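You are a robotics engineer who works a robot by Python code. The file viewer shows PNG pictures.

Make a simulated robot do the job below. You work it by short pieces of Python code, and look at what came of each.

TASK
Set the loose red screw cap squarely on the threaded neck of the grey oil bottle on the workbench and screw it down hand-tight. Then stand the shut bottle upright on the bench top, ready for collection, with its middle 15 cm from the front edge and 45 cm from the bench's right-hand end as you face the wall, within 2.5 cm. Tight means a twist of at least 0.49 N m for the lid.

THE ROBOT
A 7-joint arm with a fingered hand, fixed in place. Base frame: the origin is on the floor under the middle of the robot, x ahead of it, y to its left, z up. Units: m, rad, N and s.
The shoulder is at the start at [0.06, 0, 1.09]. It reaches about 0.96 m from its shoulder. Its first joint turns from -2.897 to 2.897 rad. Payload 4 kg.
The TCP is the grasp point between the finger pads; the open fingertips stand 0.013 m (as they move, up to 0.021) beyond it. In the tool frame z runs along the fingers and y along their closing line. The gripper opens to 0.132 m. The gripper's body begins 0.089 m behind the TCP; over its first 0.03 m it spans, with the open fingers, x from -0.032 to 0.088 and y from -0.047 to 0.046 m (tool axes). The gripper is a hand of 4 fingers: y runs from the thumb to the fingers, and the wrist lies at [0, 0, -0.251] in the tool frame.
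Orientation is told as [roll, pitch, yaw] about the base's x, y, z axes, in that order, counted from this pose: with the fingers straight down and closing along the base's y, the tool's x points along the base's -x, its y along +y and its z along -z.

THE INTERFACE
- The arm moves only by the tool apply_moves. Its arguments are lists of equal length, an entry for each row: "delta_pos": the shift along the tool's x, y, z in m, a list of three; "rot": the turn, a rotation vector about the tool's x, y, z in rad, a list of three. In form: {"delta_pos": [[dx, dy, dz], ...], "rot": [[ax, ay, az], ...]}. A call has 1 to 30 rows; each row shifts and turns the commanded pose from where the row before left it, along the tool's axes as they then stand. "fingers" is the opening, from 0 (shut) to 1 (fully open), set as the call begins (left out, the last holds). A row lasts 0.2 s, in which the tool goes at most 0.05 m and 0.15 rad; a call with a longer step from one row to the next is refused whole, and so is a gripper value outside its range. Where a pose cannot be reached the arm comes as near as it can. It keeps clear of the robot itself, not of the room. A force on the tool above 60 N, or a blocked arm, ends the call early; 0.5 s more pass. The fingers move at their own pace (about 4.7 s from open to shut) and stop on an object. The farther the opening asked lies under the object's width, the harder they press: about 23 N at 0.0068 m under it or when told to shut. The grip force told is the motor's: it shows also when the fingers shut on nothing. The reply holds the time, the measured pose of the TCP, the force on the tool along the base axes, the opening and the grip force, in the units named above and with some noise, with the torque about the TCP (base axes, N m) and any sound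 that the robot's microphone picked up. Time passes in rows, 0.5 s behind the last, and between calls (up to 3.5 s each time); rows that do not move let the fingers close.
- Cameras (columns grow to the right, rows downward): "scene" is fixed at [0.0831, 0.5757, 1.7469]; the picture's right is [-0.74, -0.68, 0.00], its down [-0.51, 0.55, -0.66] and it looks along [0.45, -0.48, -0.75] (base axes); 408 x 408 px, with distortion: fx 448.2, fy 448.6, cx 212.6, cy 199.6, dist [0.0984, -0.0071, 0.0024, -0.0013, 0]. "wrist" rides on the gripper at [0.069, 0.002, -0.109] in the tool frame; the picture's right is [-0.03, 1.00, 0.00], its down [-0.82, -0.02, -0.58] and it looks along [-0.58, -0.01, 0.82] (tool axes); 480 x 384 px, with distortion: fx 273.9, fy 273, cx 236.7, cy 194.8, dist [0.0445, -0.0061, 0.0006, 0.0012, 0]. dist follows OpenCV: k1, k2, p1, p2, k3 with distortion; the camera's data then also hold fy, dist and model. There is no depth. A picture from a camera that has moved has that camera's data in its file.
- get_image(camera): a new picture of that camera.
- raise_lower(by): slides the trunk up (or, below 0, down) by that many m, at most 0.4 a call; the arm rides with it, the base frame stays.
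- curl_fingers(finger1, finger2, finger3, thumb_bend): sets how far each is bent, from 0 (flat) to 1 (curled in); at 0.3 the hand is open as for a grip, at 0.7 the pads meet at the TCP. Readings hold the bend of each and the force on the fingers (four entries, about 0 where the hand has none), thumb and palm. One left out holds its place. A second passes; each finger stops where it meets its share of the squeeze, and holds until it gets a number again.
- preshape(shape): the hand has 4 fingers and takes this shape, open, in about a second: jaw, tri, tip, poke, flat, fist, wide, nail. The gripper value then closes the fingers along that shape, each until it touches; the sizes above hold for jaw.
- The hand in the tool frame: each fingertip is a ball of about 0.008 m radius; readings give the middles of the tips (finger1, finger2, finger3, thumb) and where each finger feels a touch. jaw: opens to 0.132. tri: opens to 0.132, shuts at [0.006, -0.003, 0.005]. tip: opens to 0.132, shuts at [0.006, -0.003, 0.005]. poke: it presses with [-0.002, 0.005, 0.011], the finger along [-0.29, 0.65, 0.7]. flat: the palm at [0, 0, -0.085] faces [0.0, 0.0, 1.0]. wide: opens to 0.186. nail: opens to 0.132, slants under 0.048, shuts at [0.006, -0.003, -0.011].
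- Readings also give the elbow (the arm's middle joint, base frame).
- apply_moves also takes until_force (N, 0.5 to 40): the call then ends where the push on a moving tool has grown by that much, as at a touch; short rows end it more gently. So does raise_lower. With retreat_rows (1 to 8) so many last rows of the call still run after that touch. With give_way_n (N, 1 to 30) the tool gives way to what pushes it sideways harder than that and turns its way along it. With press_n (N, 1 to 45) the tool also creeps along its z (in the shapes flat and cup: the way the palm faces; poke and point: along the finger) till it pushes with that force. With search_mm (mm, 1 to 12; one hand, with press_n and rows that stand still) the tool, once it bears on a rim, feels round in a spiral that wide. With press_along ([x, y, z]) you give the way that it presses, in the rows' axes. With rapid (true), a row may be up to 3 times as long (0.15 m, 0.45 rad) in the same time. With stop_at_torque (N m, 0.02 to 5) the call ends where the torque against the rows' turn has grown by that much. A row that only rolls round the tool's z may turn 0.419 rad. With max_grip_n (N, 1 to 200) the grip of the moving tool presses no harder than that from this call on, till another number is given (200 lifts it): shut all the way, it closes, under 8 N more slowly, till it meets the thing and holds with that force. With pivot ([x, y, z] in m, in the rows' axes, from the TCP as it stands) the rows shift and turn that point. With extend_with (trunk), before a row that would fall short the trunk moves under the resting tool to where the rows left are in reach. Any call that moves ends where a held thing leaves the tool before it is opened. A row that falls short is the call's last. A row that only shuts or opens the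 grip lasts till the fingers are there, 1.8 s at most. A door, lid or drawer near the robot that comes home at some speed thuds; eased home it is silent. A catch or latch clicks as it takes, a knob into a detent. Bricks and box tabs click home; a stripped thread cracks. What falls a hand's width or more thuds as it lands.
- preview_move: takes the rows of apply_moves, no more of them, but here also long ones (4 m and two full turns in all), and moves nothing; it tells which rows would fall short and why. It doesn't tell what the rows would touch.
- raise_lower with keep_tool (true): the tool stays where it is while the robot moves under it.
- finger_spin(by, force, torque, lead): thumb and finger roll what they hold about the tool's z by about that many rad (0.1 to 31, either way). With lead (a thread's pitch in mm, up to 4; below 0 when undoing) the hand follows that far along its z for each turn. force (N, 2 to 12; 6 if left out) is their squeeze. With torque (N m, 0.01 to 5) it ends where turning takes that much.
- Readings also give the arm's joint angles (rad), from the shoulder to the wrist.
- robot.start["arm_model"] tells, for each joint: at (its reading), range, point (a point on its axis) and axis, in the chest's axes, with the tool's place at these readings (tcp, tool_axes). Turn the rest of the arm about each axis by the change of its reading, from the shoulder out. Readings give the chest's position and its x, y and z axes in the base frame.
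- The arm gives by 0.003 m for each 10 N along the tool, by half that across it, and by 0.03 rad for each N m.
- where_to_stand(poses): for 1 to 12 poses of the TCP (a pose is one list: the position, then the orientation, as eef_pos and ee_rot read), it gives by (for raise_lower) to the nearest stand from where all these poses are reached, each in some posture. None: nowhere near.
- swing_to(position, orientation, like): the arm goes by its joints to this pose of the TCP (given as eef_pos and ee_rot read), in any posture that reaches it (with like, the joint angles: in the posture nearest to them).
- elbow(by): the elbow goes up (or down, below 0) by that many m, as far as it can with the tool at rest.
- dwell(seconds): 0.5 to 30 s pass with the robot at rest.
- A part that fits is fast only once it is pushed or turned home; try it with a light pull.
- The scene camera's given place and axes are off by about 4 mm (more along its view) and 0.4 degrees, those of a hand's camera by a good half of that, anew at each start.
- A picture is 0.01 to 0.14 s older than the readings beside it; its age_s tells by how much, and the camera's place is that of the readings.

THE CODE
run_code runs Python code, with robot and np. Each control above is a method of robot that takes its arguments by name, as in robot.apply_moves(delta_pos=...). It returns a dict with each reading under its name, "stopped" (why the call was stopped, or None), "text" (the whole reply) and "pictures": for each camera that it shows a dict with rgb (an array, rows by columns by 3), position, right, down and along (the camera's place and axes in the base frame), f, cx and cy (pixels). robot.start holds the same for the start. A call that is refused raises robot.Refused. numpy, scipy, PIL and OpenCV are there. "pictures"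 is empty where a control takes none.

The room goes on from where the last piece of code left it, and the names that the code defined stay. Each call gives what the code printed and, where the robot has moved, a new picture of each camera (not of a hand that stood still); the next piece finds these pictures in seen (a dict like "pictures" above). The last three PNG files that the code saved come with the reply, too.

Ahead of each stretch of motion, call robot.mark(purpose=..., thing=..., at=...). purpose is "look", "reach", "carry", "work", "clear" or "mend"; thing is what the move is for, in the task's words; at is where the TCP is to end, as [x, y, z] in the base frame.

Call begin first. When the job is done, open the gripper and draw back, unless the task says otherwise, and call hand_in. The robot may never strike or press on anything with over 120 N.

Request:
begin()

```text
The code runs in /workdir/runs/start0.
t: 0.0
eef_pos: [0.3636, 0.2459, 1.3148]
ee_rot: [0.0, -0.001, -0.001]
wrist_force: [-0.6, 0.0, 0.5]
ft_torque: [-0.05, 0.01, 0.01]
opening: 0.1321
finger_force: 0.0
shape: jaw
bend: [0.3, 0.3, 0.3, 0.3]
finger forces: [0.0, 0.0, 0.0, 0.0, 0.1, 0.0]
fingertips: [[0.0183, 0.0738, 0.0041], [-0.0178, 0.0739, 0.0053], [-0.0182, -0.0745, 0.0056], [0.0174, -0.0741, 0.0052]]
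joint angles: [-0.675, 0.106, 0.005, 1.232, 0.0, 1.801, -0.892]
elbow: [0.1185, 0.0512, 1.4515]
trunk travel left (down, up): [-0.535, 0.055]
chest position: [-0.0004, 0.0003, 1.0904]
chest axes: [[1.0, 0.0, -0.0001], [0.0, 1.0, -0.0001], [0.0001, 0.0001, 1.0]]
at 0 s; pictures: scene, wrist
```

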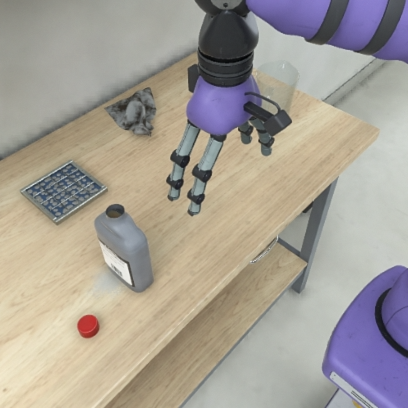

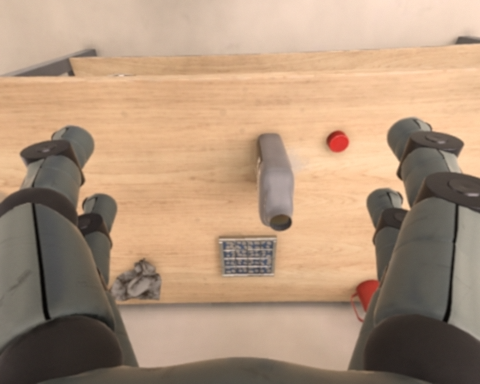

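```python
from PIL import Image
import cv2, json
S=robot.start
print(S.keys())
for k,v in S.items():
    if k not in('pictures','text'): print(k,v)
for c,p in S['pictures'].items():
    print(c,{k:v for k,v in p.items() if k!='rgb'})
    Image.fromarray(p['rgb']).resize((p['rgb'].shape[1]*3,p['rgb'].shape[0]*3),Image.LANCZOS).save(f'{c}0.png')
print([m for m in dir(robot) if not m.startswith('_')])
```

```text
dict_keys(['stopped', 'text', 't', 'eef_pos', 'ee_rot', 'wrist_force', 'ft_torque', 'opening', 'finger_force', 'shape', 'bend', 'finger forces', 'fingertips', 'joint angles', 'elbow', 'trunk travel left (down, up)', 'chest position', 'chest axes', 'pictures', 'arm_model'])
stopped None
t 0.0
eef_pos [0.3636, 0.2459, 1.3148]
ee_rot [0.0, -0.001, -0.001]
wrist_force [-0.6, 0.0, 0.5]
ft_torque [-0.05, 0.01, 0.01]
opening 0.1321
finger_force 0.0
shape jaw
bend [0.3, 0.3, 0.3, 0.3]
finger forces [0.0, 0.0, 0.0, 0.0, 0.1, 0.0]
fingertips [[0.0183, 0.0738, 0.0041], [-0.0178, 0.0739, 0.0053], [-0.0182, -0.0745, 0.0056], [0.0174, -0.0741, 0.0052]]
joint angles [-0.675, 0.106, 0.005, 1.232, 0.0, 1.801, -0.892]
elbow [0.1185, 0.0512, 1.4515]
trunk travel left (down, up) [-0.535, 0.055]
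chest position [-0.0004, 0.0003, 1.0904]
chest axes [[1.0, 0.0, -0.0001], [0.0, 1.0, -0.0001], [0.0001, 0.0001, 1.0]]
arm_model {'at': [-0.67474, 0.10716, 0.00524, 1.23273, -0.00052, 1.8017, -0.89099], 'range': [[-2.86234, 2.86234], [-1.46608, 2.05949], [-2.56563, 2.56563], [0.03491, 2.56563], [-2.86234, 2.86234], [-2.00713, 2.00713], [-3.00197, 3.00197]], 'point': [[0.0599, -0.0001, -0.1654], [0.0599, -0.0001, 0.0002], [0.0691, 0.0073, 0.1105], [0.1197, 0.0481, 0.3637], [0.1931, 0.1073, 0.4244], [0.3632, 0.2448, 0.4759], [0.3632, 0.2448, 0.4059]], 'axis': [[0.0001, 0.0001, -1.0], [-0.6247, 0.7809, 0.0], [0.0835, 0.0668, 0.9943], [-0.6287, 0.7776, 0.0005], [0.7571, 0.6119, 0.229], [-0.6286, 0.7777, 0.0], [0.0001, 0.0001, -1.0]], 'slides': [False, False, False, False, False, False, False], 'tcp': [0.3632, 0.2448, 0.2245], 'tool_axes': [[-1.0, 0.0, -0.0001], [0.0, 1.0, 0.0001], [0.0001, 0.0001, -1.0]]}
scene {'position': array([0.0831, 0.5757, 1.7469]), 'right': array([-0.7356, -0.6774,  0.    ]), 'down': array([-0.51  ,  0.5539, -0.6581]), 'along': array([ 0.4458, -0.4841, -0.7529]), 'f': 448.2, 'cx': 212.6, 'cy': 199.6, 'fy': 448.6, 'dist': array([ 0.0984, -0.0071,  0.0024, -0.0013,  0.    ]), 'model': 'radial', 'age_s': 0.09}
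wrist {'position': array([0.2942, 0.246 , 1.4238]), 'right': array([ 2.590e-02,  9.997e-01, -1.000e-04]), 'down': array([ 0.8164, -0.0211,  0.5771]), 'along': array([ 0.5769, -0.015 , -0.8167]), 'f': 273.9, 'cx': 236.7, 'cy': 194.8, 'fy': 273.0, 'dist': array([ 0.0445, -0.0061,  0.0006,  0.0012,  0.    ]), 'model': 'radial', 'age_s': 0.031}
['Refused', 'start']
at 0 s; pictures: scene0.png, wrist0.png
```

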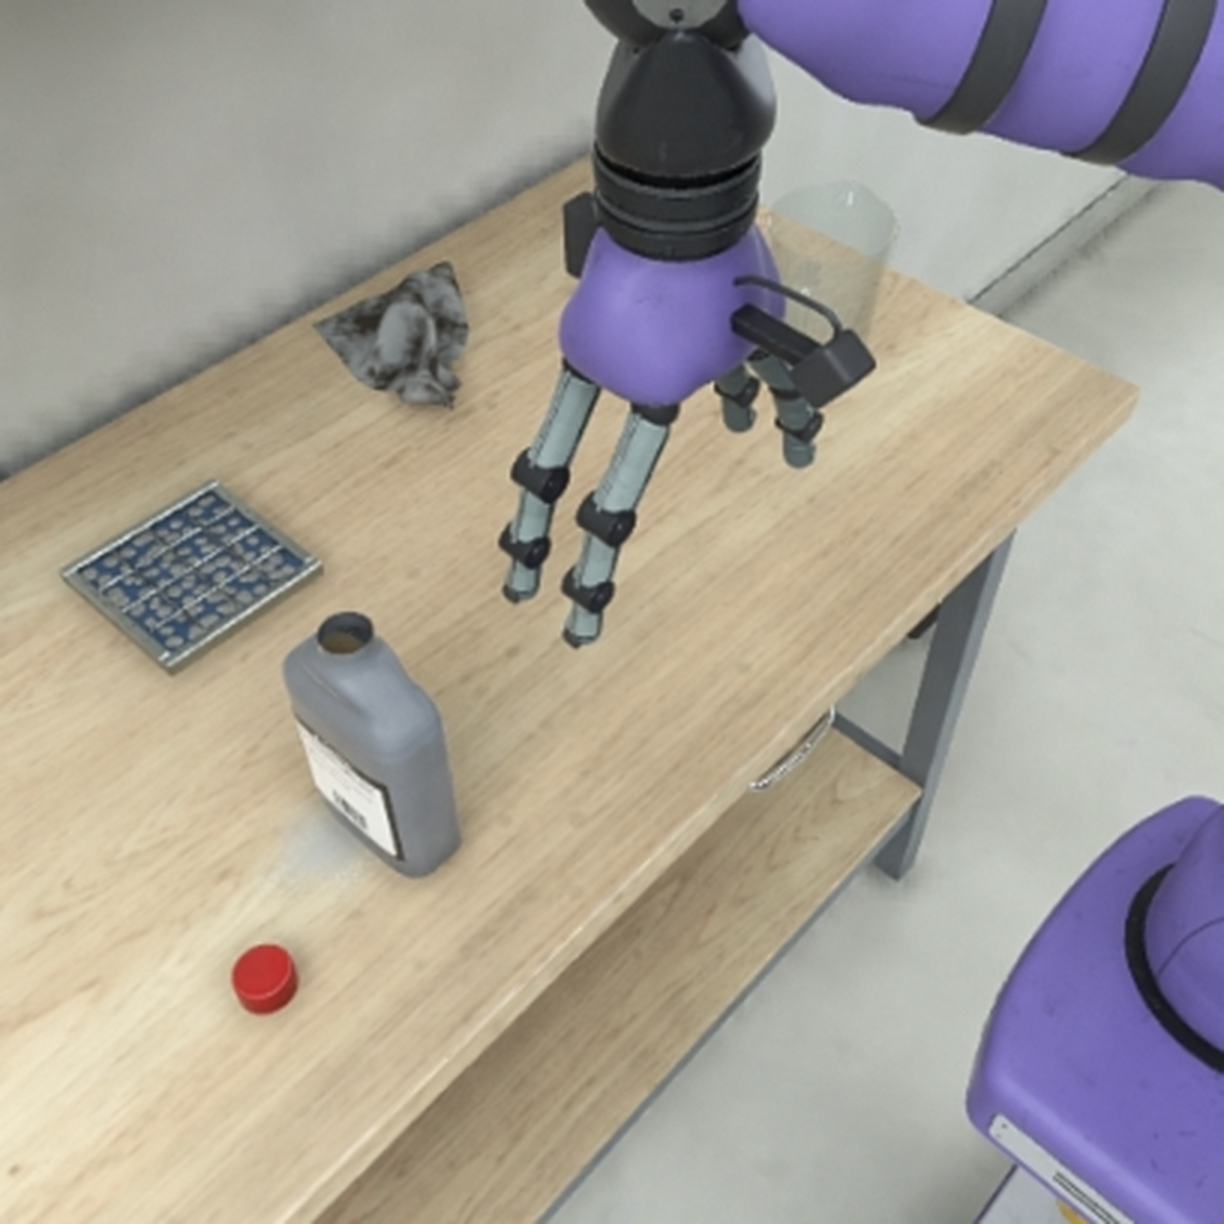

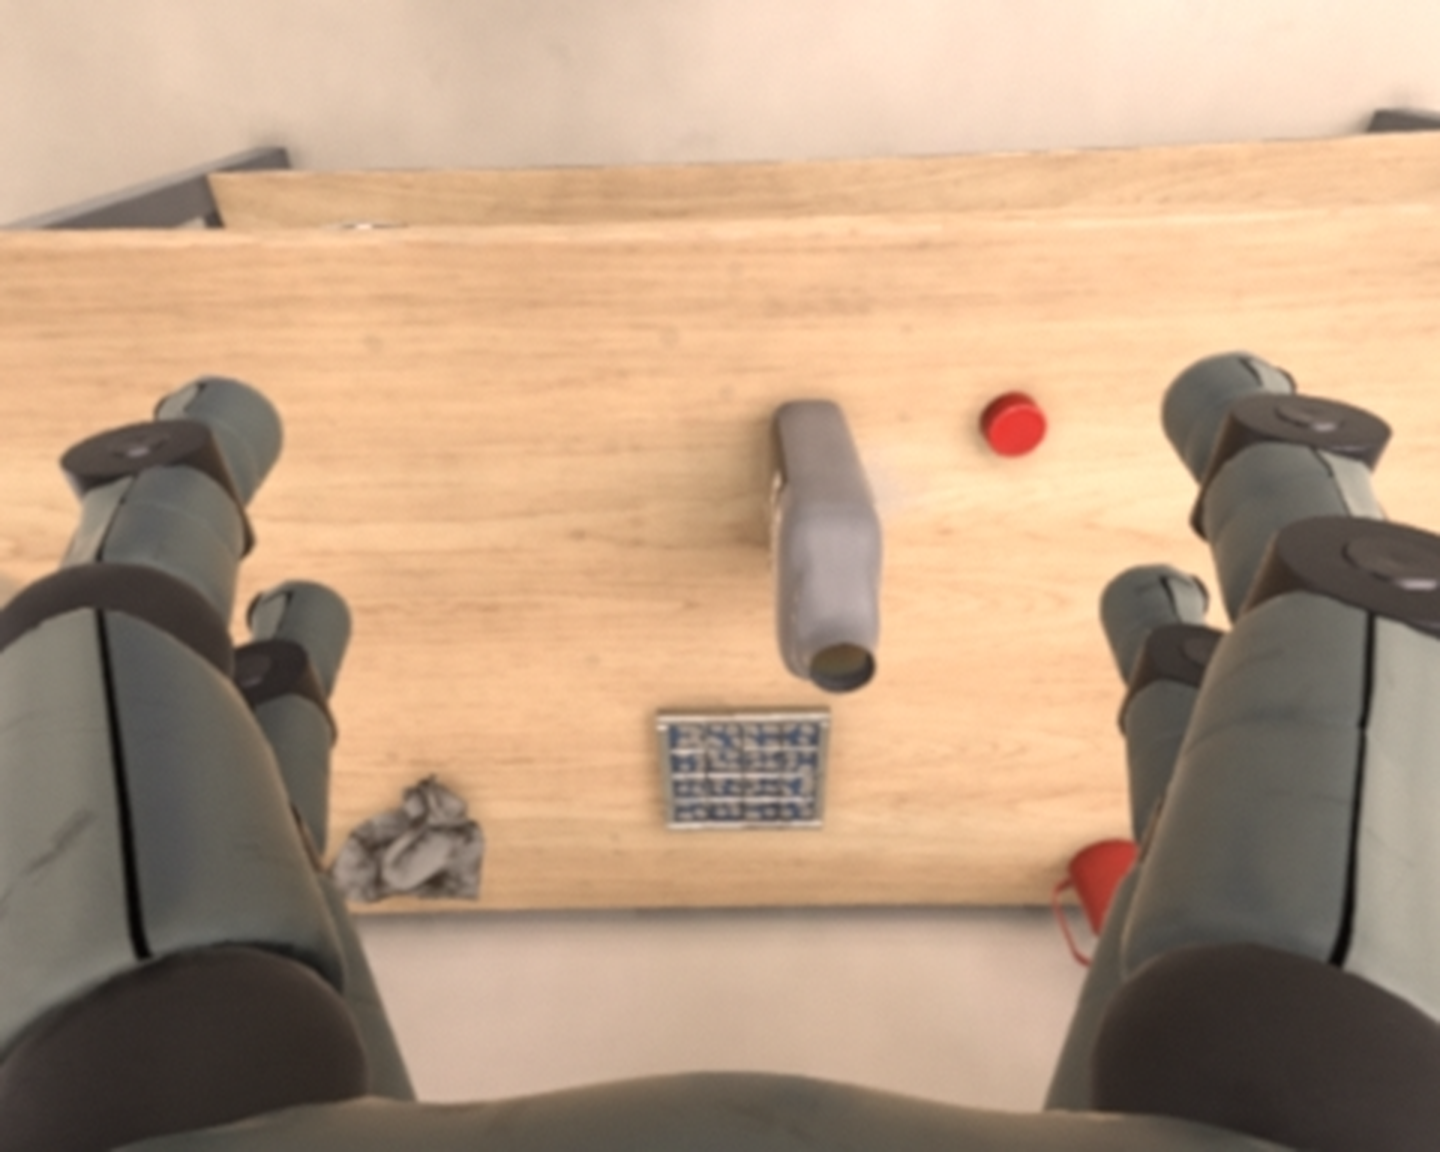

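```python
from scipy.spatial.transform import Rotation as Rot
from scipy.optimize import least_squares
def KD(p): return np.array([[p['f'],0,p['cx']],[0,p['fy'],p['cy']],[0,0,1]]),np.array(p['dist'],float)
def RC(p): return np.array([p['right'],p['down'],p['along']]).T
def ray(p,u,v):
    K,D=KD(p); n=cv2.undistortPoints(np.array([[[u,v]]],float),K,D)[0,0]
    d=RC(p)@np.array([n[0],n[1],1]); return np.array(p['position']),d/np.linalg.norm(d)
def onz(p,u,v,z):
    o,d=ray(p,u,v); return o+d*(z-o[2])/d[2]
def proj(p,X):
    K,D=KD(p); X=np.atleast_2d(X).astype(float); Xc=(X-p['position'])@RC(p)
    return cv2.projectPoints(Xc,np.zeros(3),np.zeros(3),K,D)[0][:,0]
def tri(*obs):
    A=np.zeros((3,3));b=np.zeros(3);rs=[]
    for p,u,v in obs:
        o,d=ray(p,u,v);M=np.eye(3)-np.outer(d,d);A+=M;b+=M@o;rs.append((o,M))
    X=np.linalg.solve(A,b); return X,[np.linalg.norm(M@(X-o)) for o,M in rs]
def grab(cam,n=6):
    ps=[robot.get_image(camera=cam)['pictures'][cam] for i in range(n)]
    p=dict(ps[-1]); p['rgb']=np.mean([q['rgb'].astype(float) for q in ps],0).round().astype(np.uint8)
    for k in('position','right','down','along'): p[k]=np.mean([q[k] for q in ps],0)
    return p
def crop(p,u0,v0,u1,v1,s,name,pts=None,grid=10):
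    im=cv2.resize(p['rgb'][v0:v1,u0:u1],None,fx=s,fy=s,interpolation=cv2.INTER_CUBIC).copy()
    if grid:
        for u in range((u0//grid+1)*grid,u1,grid):
            x=int((u-u0+.5)*s); cv2.line(im,(x,0),(x,8),(0,0,255),1); cv2.putText(im,str(u),(x-12,20),0,.4,(0,0,255),1)
        for v in range((v0//grid+1)*grid,v1,grid):
            y=int((v-v0+.5)*s); cv2.line(im,(0,y),(8,y),(0,0,255),1); cv2.putText(im,str(v),(10,y+4),0,.4,(0,0,255),1)
    if pts is not None:
        for u,v in pts: cv2.circle(im,(int(round((u-u0+.5)*s-.5)),int(round((v-v0+.5)*s-.5))),1,(0,255,0),-1)
    if name: Image.fromarray(im).save(name)
    return im
np.set_printoptions(precision=4,suppress=True)
s0=grab('scene');w0=grab('wrist')
print(w0['position'],w0['along'])
c3=lambda u,v:((u+.5)/3-.5,(v+.5)/3-.5)
for n,a,b in [('cap',(264,971),(1015,430)),('neck',(346,633),(842,667)),('tray a',(62,574),(823,828)),('tray b',(216,482),(668,828)),('tray c',(322,564),(657,714)),('tray d',(168,666),(830,711))]:
    print(n,tri((s0,*c3(*a)),(w0,*c3(*b))))
crop(s0,60,190,180,350,8,'a.png'); crop(w0,240,120,360,240,9,'b.png'); crop(s0,240,50,400,210,7,'c.png')
```

```text
[0.2942 0.246  1.4238] [ 0.5769 -0.015  -0.8167]
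cap (array([0.5356, 0.4428, 0.9137]), [np.float64(0.0026929111877427416), np.float64(0.002692911187742939)])
neck (array([0.576 , 0.3057, 1.1039]), [np.float64(0.0021362212192258373), np.float64(0.002136221219225738)])
tray a (array([0.9533, 0.3375, 0.9049]), [np.float64(0.0002681242385475983), np.float64(0.0002681242385475541)])
tray b (array([0.9543, 0.1862, 0.9023]), [np.float64(0.0011022864844632057), np.float64(0.0011022864844633603)])
tray c (array([0.8094, 0.184 , 0.8963]), [np.float64(0.003267441418559861), np.float64(0.0032674414185597774)])
tray d (array([0.8063, 0.3363, 0.9007]), [np.float64(0.0039525676895249395), np.float64(0.003952567689525106)])
at 0 s; pictures: a.png, b.png, c.png
```

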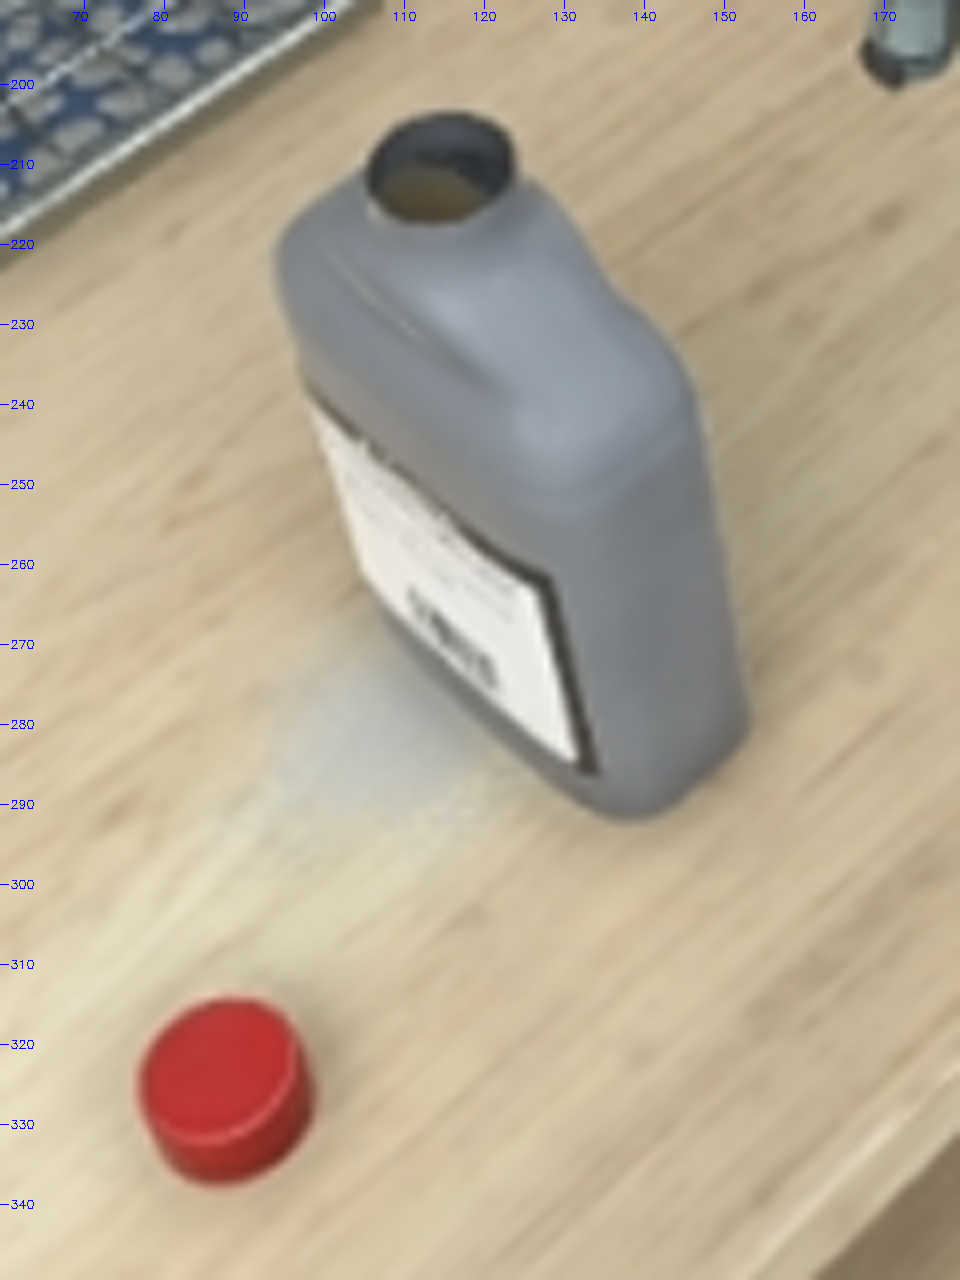

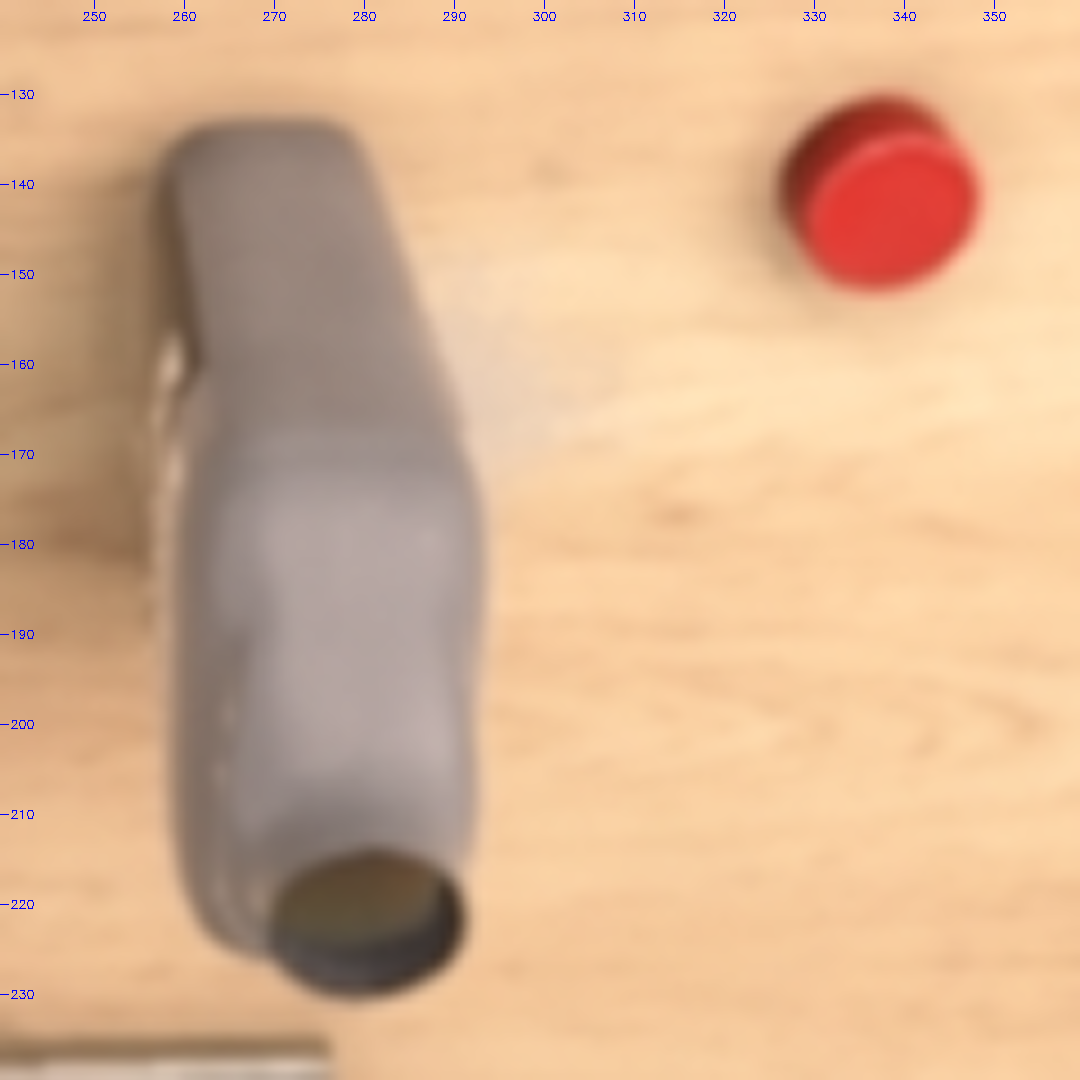

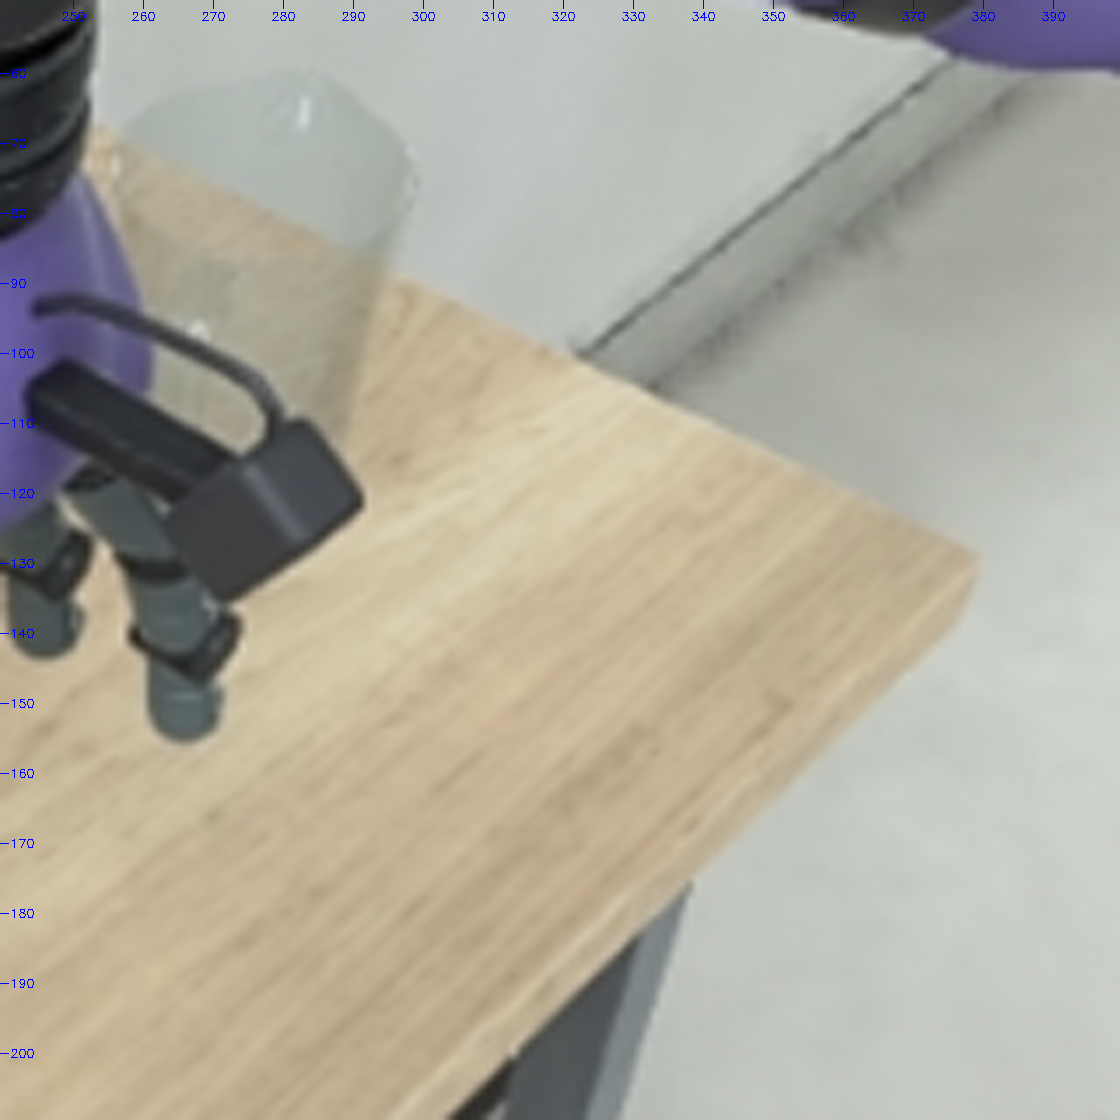

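```python
for zb in (0.885,0.89,0.895):
    print('zb',zb)
    print(' corner',onz(s0,379.3,129,zb))
    print(' right edge',[onz(s0,u,v,zb)[:2] for u,v in [(253.5,67),(298,89.3),(322,100.5),(350,114.5)]])
    print(' front scene',[onz(s0,*c3(u,v),zb)[:2] for u,v in [(960,555),(745,765),(545,955),(430,1075),(290,1208)]])
    print(' front wrist',[onz(w0,*c3(u,v),zb)[:2] for u,v in [(20,240),(300,238),(600,233),(900,226),(1200,215),(1420,208)]])
    print(' back scene',[onz(s0,*c3(u,v),zb)[:2] for u,v in [(0,482),(300,319),(585,159)]])
    print(' back wrist',[onz(w0,*c3(u,v),zb)[:2] for u,v in [(370,912),(700,908),(1040,904)]])
    print(' bottle base scene',[onz(s0,u,v,zb)[:2] for u,v in [(106,264),(120,279),(134,290.5),(138,292),(143,290.5),(152,282.5)]])
    print(' bottle base wrist',[onz(w0,u,v,zb)[:2] for u,v in [(259,138),(264,133.3),(276,133),(280,137)]])
def circ(c,r,n=48):
    a=np.linspace(0,2*np.pi,n,endpoint=False); return np.c_[c[0]+r*np.cos(a),c[1]+r*np.sin(a),np.full(n,c[2])]
cs=onz(s0,87,323.2,0.912); cw=onz(w0,338.4,143,0.912); ns=onz(s0,114.5,210.5,1.103); nw=onz(w0,280.4,222.1,1.103)
print(cs,cw,ns,nw)
crop(s0,60,190,180,350,8,'a.png',np.vstack([proj(s0,circ(cs,.02)),proj(s0,circ(cs-[0,0,.02],.02)),proj(s0,circ(ns,.0165))]))
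crop(w0,240,120,360,240,9,'b.png',np.vstack([proj(w0,circ(cw,.02)),proj(w0,circ(cw-[0,0,.02],.02)),proj(w0,circ(nw,.0165))]))
# fingertips vs the cameras
R0=np.diag([-1.,1,-1])
def Rof(rpy): return Rot.from_euler('xyz',rpy).as_matrix()@R0
tips=np.array(S['eef_pos'])+np.array(S['fingertips'])@Rof(S['ee_rot']).T
crop(s0,150,110,290,230,8,'c.png',proj(s0,tips));
```

```text
zb 0.885
 corner [ 0.4212 -0.5094  0.885 ]
 right edge [array([ 0.8975, -0.5148]), array([ 0.7107, -0.5124]), array([ 0.6206, -0.5141]), array([ 0.5193, -0.5117])]
 front scene [array([ 0.4225, -0.2067]), array([0.4196, 0.09  ]), array([0.4216, 0.3032]), array([0.4177, 0.4102]), array([0.42  , 0.5178])]
 front wrist [array([ 0.4074, -0.1752]), array([ 0.4078, -0.0082]), array([0.4081, 0.1749]), array([0.4093, 0.3577]), array([0.4102, 0.5351]), array([0.4121, 0.6603])]
 back scene [array([1.1123, 0.3068]), array([ 1.1098, -0.0249]), array([ 1.1072, -0.4432])]
 back wrist [array([ 1.1051, -0.1499]), array([1.1108, 0.2124]), array([1.1086, 0.5817])]
 bottle base scene [array([0.6398, 0.3255]), array([0.5864, 0.3293]), array([0.542 , 0.3272]), array([0.5329, 0.3239]), array([0.5277, 0.3143]), array([0.528 , 0.2881])]
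 bottle base wrist [array([0.5298, 0.2866]), array([0.5197, 0.2967]), array([0.5197, 0.3215]), array([0.5288, 0.3303])]
zb 0.89
 corner [ 0.4192 -0.5031  0.89  ]
 right edge [array([ 0.8927, -0.5085]), array([ 0.707, -0.506]), array([ 0.6174, -0.5078]), array([ 0.5168, -0.5054])]
 front scene [array([ 0.4205, -0.2022]), array([0.4177, 0.0928]), array([0.4196, 0.3048]), array([0.4158, 0.4112]), array([0.418 , 0.5181])]
 front wrist [array([ 0.4063, -0.1713]), array([ 0.4068, -0.0058]), array([0.4071, 0.1755]), array([0.4083, 0.3567]), array([0.4091, 0.5324]), array([0.411 , 0.6565])]
 back scene [array([1.1063, 0.3083]), array([ 1.1039, -0.0214]), array([ 1.1013, -0.4372])]
 back wrist [array([ 1.0976, -0.1462]), array([1.1032, 0.2127]), array([1.101 , 0.5786])]
 bottle base scene [array([0.6365, 0.327 ]), array([0.5835, 0.3307]), array([0.5394, 0.3287]), array([0.5303, 0.3253]), array([0.5252, 0.3158]), array([0.5254, 0.2898])]
 bottle base wrist [array([0.5276, 0.2862]), array([0.5176, 0.2962]), array([0.5176, 0.3208]), array([0.5266, 0.3296])]
zb 0.895
 corner [ 0.4172 -0.4968  0.895 ]
 right edge [array([ 0.888 , -0.5022]), array([ 0.7034, -0.4997]), array([ 0.6143, -0.5015]), array([ 0.5143, -0.4991])]
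 front scene [array([ 0.4185, -0.1977]), array([0.4157, 0.0956]), array([0.4176, 0.3064]), array([0.4139, 0.4122]), array([0.4161, 0.5184])]
 front wrist [array([ 0.4053, -0.1674]), array([ 0.4057, -0.0035]), array([0.406 , 0.1762]), array([0.4072, 0.3557]), array([0.408 , 0.5297]), array([0.4099, 0.6526])]
 back scene [array([1.1003, 0.3099]), array([ 1.0979, -0.0179]), array([ 1.0953, -0.4313])]
 back wrist [array([ 1.0901, -0.1426]), array([1.0957, 0.213 ]), array([1.0934, 0.5755])]
 bottle base scene [array([0.6333, 0.3284]), array([0.5805, 0.3321]), array([0.5367, 0.3301]), array([0.5277, 0.3268]), array([0.5226, 0.3173]), array([0.5229, 0.2915])]
 bottle base wrist [array([0.5254, 0.2858]), array([0.5155, 0.2958]), array([0.5155, 0.3201]), array([0.5244, 0.3288])]
[0.5408 0.4434 0.912 ] [0.5335 0.4434 0.912 ] [0.5803 0.3049 1.103 ] [0.5742 0.306  1.103 ]
at 0 s; pictures: a.png, b.png, c.png
```

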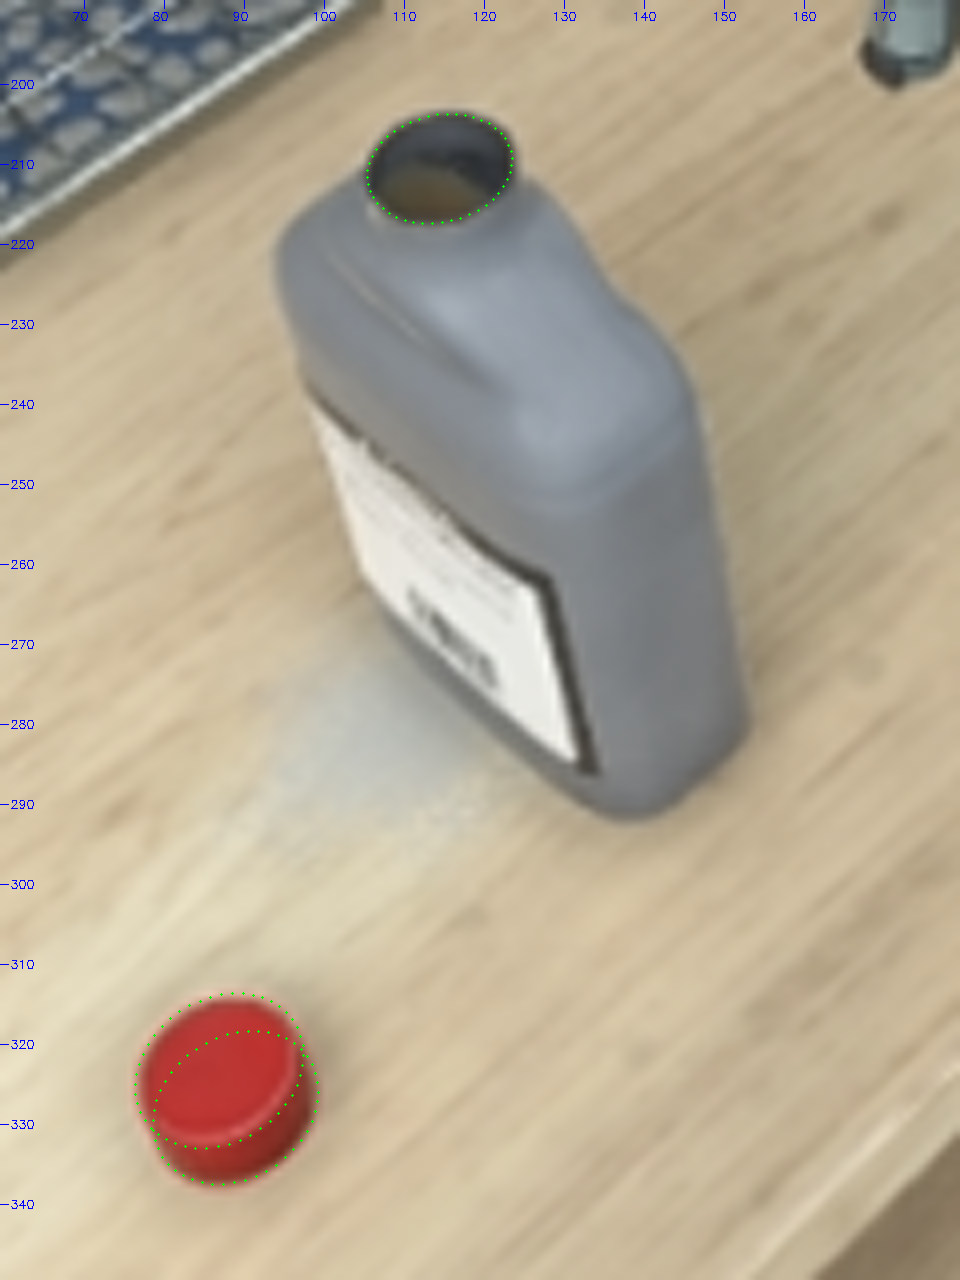

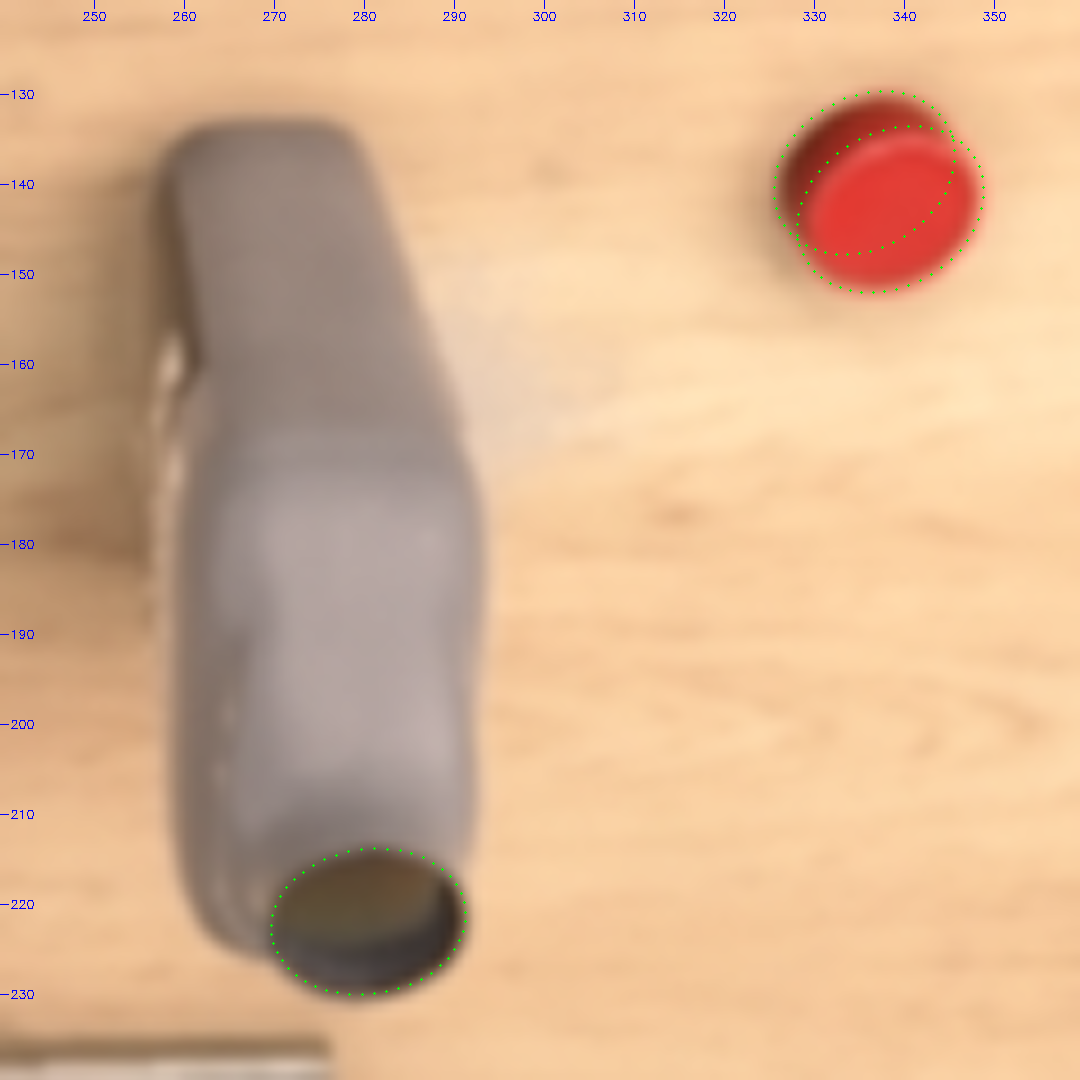

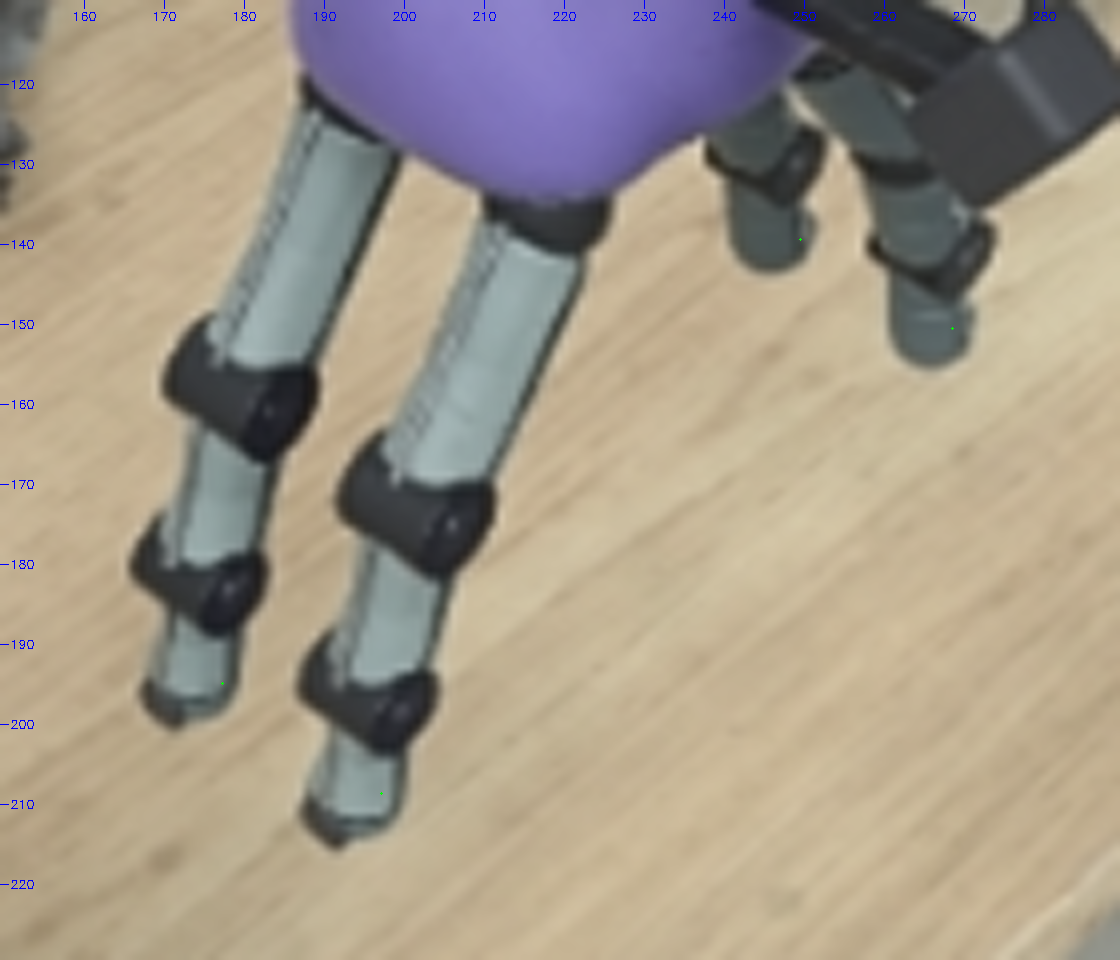

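```python
def state(n=6):
    rs=[robot.get_image(camera='wrist') for i in range(n)]
    return rs
r=robot.get_image(camera='wrist'); print(r.keys())
def Ryaw(y): return Rot.from_euler('z',y).as_matrix()@R0
def rows_from(P0,Rm0,Ps,Rs):
    dp=[];dr=[];P=np.array(P0,float);Rm=Rm0
    for Q,Rq in zip(Ps,Rs):
        dp.append((Rm.T@(Q-P)).tolist()); dr.append(Rot.from_matrix(Rm.T@Rq).as_rotvec().tolist()); P=np.array(Q);Rm=Rq
    return dp,dr
def bez(C,t):
    C=[np.array(c,float) for c in C]
    while len(C)>1: C=[a*(1-t)+b*t for a,b in zip(C[:-1],C[1:])]
    return C[0]
def ease(n,ramp=3):
    v=np.array([min(1,(i+.7)/ramp,(n-i-.3)/ramp) for i in range(n)]); return np.cumsum(v)/v.sum()
def curve(C,Ra,Rb,n,rs=None):
    T=np.linspace(0,1,400);X=np.array([bez(C,t) for t in T]);L=np.r_[0,np.cumsum(np.linalg.norm(np.diff(X,axis=0),axis=1))]
    s=ease(n);Ps=[bez(C,np.interp(k*L[-1],L,T)) for k in s]
    w=Rot.from_matrix(Rb@Ra.T).as_rotvec(); Rs=[Rot.from_rotvec(w*(rs(k) if rs else k)).as_matrix()@Ra for k in s]
    dp,dr=rows_from(C[0],Ra,Ps,Rs)
    print('max step',max(np.linalg.norm(dp,axis=1)),max(np.linalg.norm(dr,axis=1)))
    return dp,dr,Ps,Rs
P0=np.array([0.3633,0.2452,1.3148]); P1=np.array([0.535,0.443,0.975])
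dp,dr,Ps,Rs=curve([P0,[0.52,0.443,1.22],P1],R0,Ryaw(0.7),14)
print(robot.preview_move(delta_pos=dp,rot=dr)['text'])
robot.mark(purpose='reach',thing='red screw cap',at=[0.535,0.443,0.912])
r=robot.apply_moves(delta_pos=dp,rot=dr,fingers=0.42); print(r['text'])
cmdP,cmdR=P1.copy(),Ryaw(0.7)
```

```text
dict_keys(['stopped', 'text', 'taken', 'pictures'])
max step 0.04022652332400016 0.0614035087719299
every row is in reach
fingertips at the last pose, as now bent (base frame): [[0.473, 0.488, 0.97], [0.501, 0.511, 0.97], [0.596, 0.398, 0.97], [0.569, 0.375, 0.97]]
t: 3.3
eef_pos: [0.535, 0.4432, 0.974]
ee_rot: [-0.001, 0.003, 0.7]
wrist_force: [-0.4, -0.3, 0.2]
ft_torque: [-0.01, 0.02, -0.01]
opening: 0.0549
finger_force: 0.1
shape: jaw
bend: [0.53, 0.53, 0.53, 0.53]
finger forces: [0.0, 0.1, 0.0, 0.1, 0.0, 0.1]
fingertips: [[0.0183, 0.0355, 0.0056], [-0.0174, 0.0365, 0.0052], [-0.0183, -0.0358, 0.0048], [0.0172, -0.0347, 0.0047]]
joint angles: [-0.686, 0.951, 0.157, 0.887, -0.133, 1.314, -1.459]
elbow: [0.306, 0.2086, 1.2758]
joints allow a turn about the tool's z of: [4.887, -1.745]
trunk travel left (down, up): [-0.535, 0.055]
chest position: [-0.0004, 0.0003, 1.0904]
chest axes: [[1.0, 0.0, -0.0001], [0.0, 1.0, -0.0001], [0.0001, 0.0001, 1.0]]
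at 3 s; pictures: scene, wrist
```

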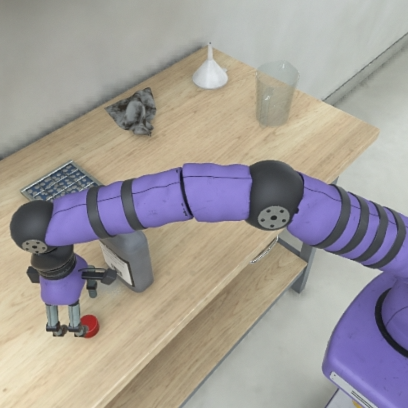

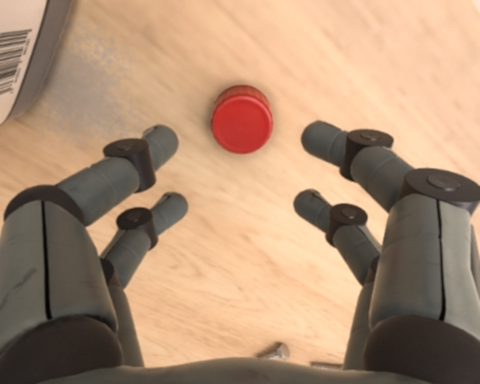

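```python
r1=r
w1=grab('wrist',10); s1=grab('scene')
print(w1['position'],w1['right'],w1['down'],w1['along'])
print(seen['wrist']['position'],r1['pictures'].keys())
def tipsW(r): return np.array(r['eef_pos'])+np.array(r['fingertips'])@Rof(r['ee_rot']).T
print(tri((w0,338.4,143),(w1,241.7,124.5)))
print(tri((w0,338.4,143),(w1,241.7,124.5),(s0,87,323.2)))
c=onz(w1,241.7,124.5,0.912);print(c)
crop(w1,195,70,290,165,10,'a.png',np.vstack([proj(w1,circ(c,.019)),proj(w1,circ(c-[0,0,.02],.019))]))
tn=np.array([[.018,.0355,.005],[-.018,.0355,.005],[-.018,-.0355,.005],[.018,-.0355,.005]])
tw=np.array(r1['eef_pos'])+tn@Rof(r1['ee_rot']).T
def ball(p,X,rad):
    d=X-p['position'];d/=np.linalg.norm(d);a=np.cross(d,[0,0,1]);a/=np.linalg.norm(a);b=np.cross(d,a);t=np.linspace(0,2*np.pi,40)
    return proj(p,X+rad*(np.outer(np.cos(t),a)+np.outer(np.sin(t),b)))
crop(w1,120,100,360,240,6,'b.png',np.vstack([ball(w1,X,.008) for X in tw]))
crop(s1,20,240,160,350,8,'c.png',np.vstack([ball(s1,X,.008) for X in tw]));
for p,q in((w0,S),(w1,r1)):
    Rm=Rof(q['ee_rot']); print(Rm.T@(p['position']-q['eef_pos'])); print(Rm.T@RC(p))
```

```text
[0.4806 0.3999 1.084 ] [-0.6237  0.7817 -0.0024] [0.6387 0.5114 0.575 ] [ 0.4507  0.3571 -0.8181]
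[0.4806 0.3999 1.084 ] dict_keys([])
(array([0.5256, 0.438 , 0.9277]), [np.float64(0.0008399031318237165), np.float64(0.0008399031318235305)])
(array([0.5319, 0.4425, 0.918 ]), [np.float64(0.0015855455048265803), np.float64(0.003984955826718564), np.float64(0.005366113868225275)])
[0.5296 0.4426 0.912 ]
[ 0.0693  0.     -0.1091]
[[-0.0249 -0.817  -0.5761]
 [ 0.9997 -0.0203 -0.0144]
 [ 0.0001 -0.5763  0.8173]]
[ 0.0698  0.0018 -0.1098]
[[-0.0266 -0.8162 -0.5772]
 [ 0.9997 -0.0209 -0.0164]
 [ 0.0013 -0.5774  0.8164]]
at 3 s; pictures: a.png, b.png, c.png
```

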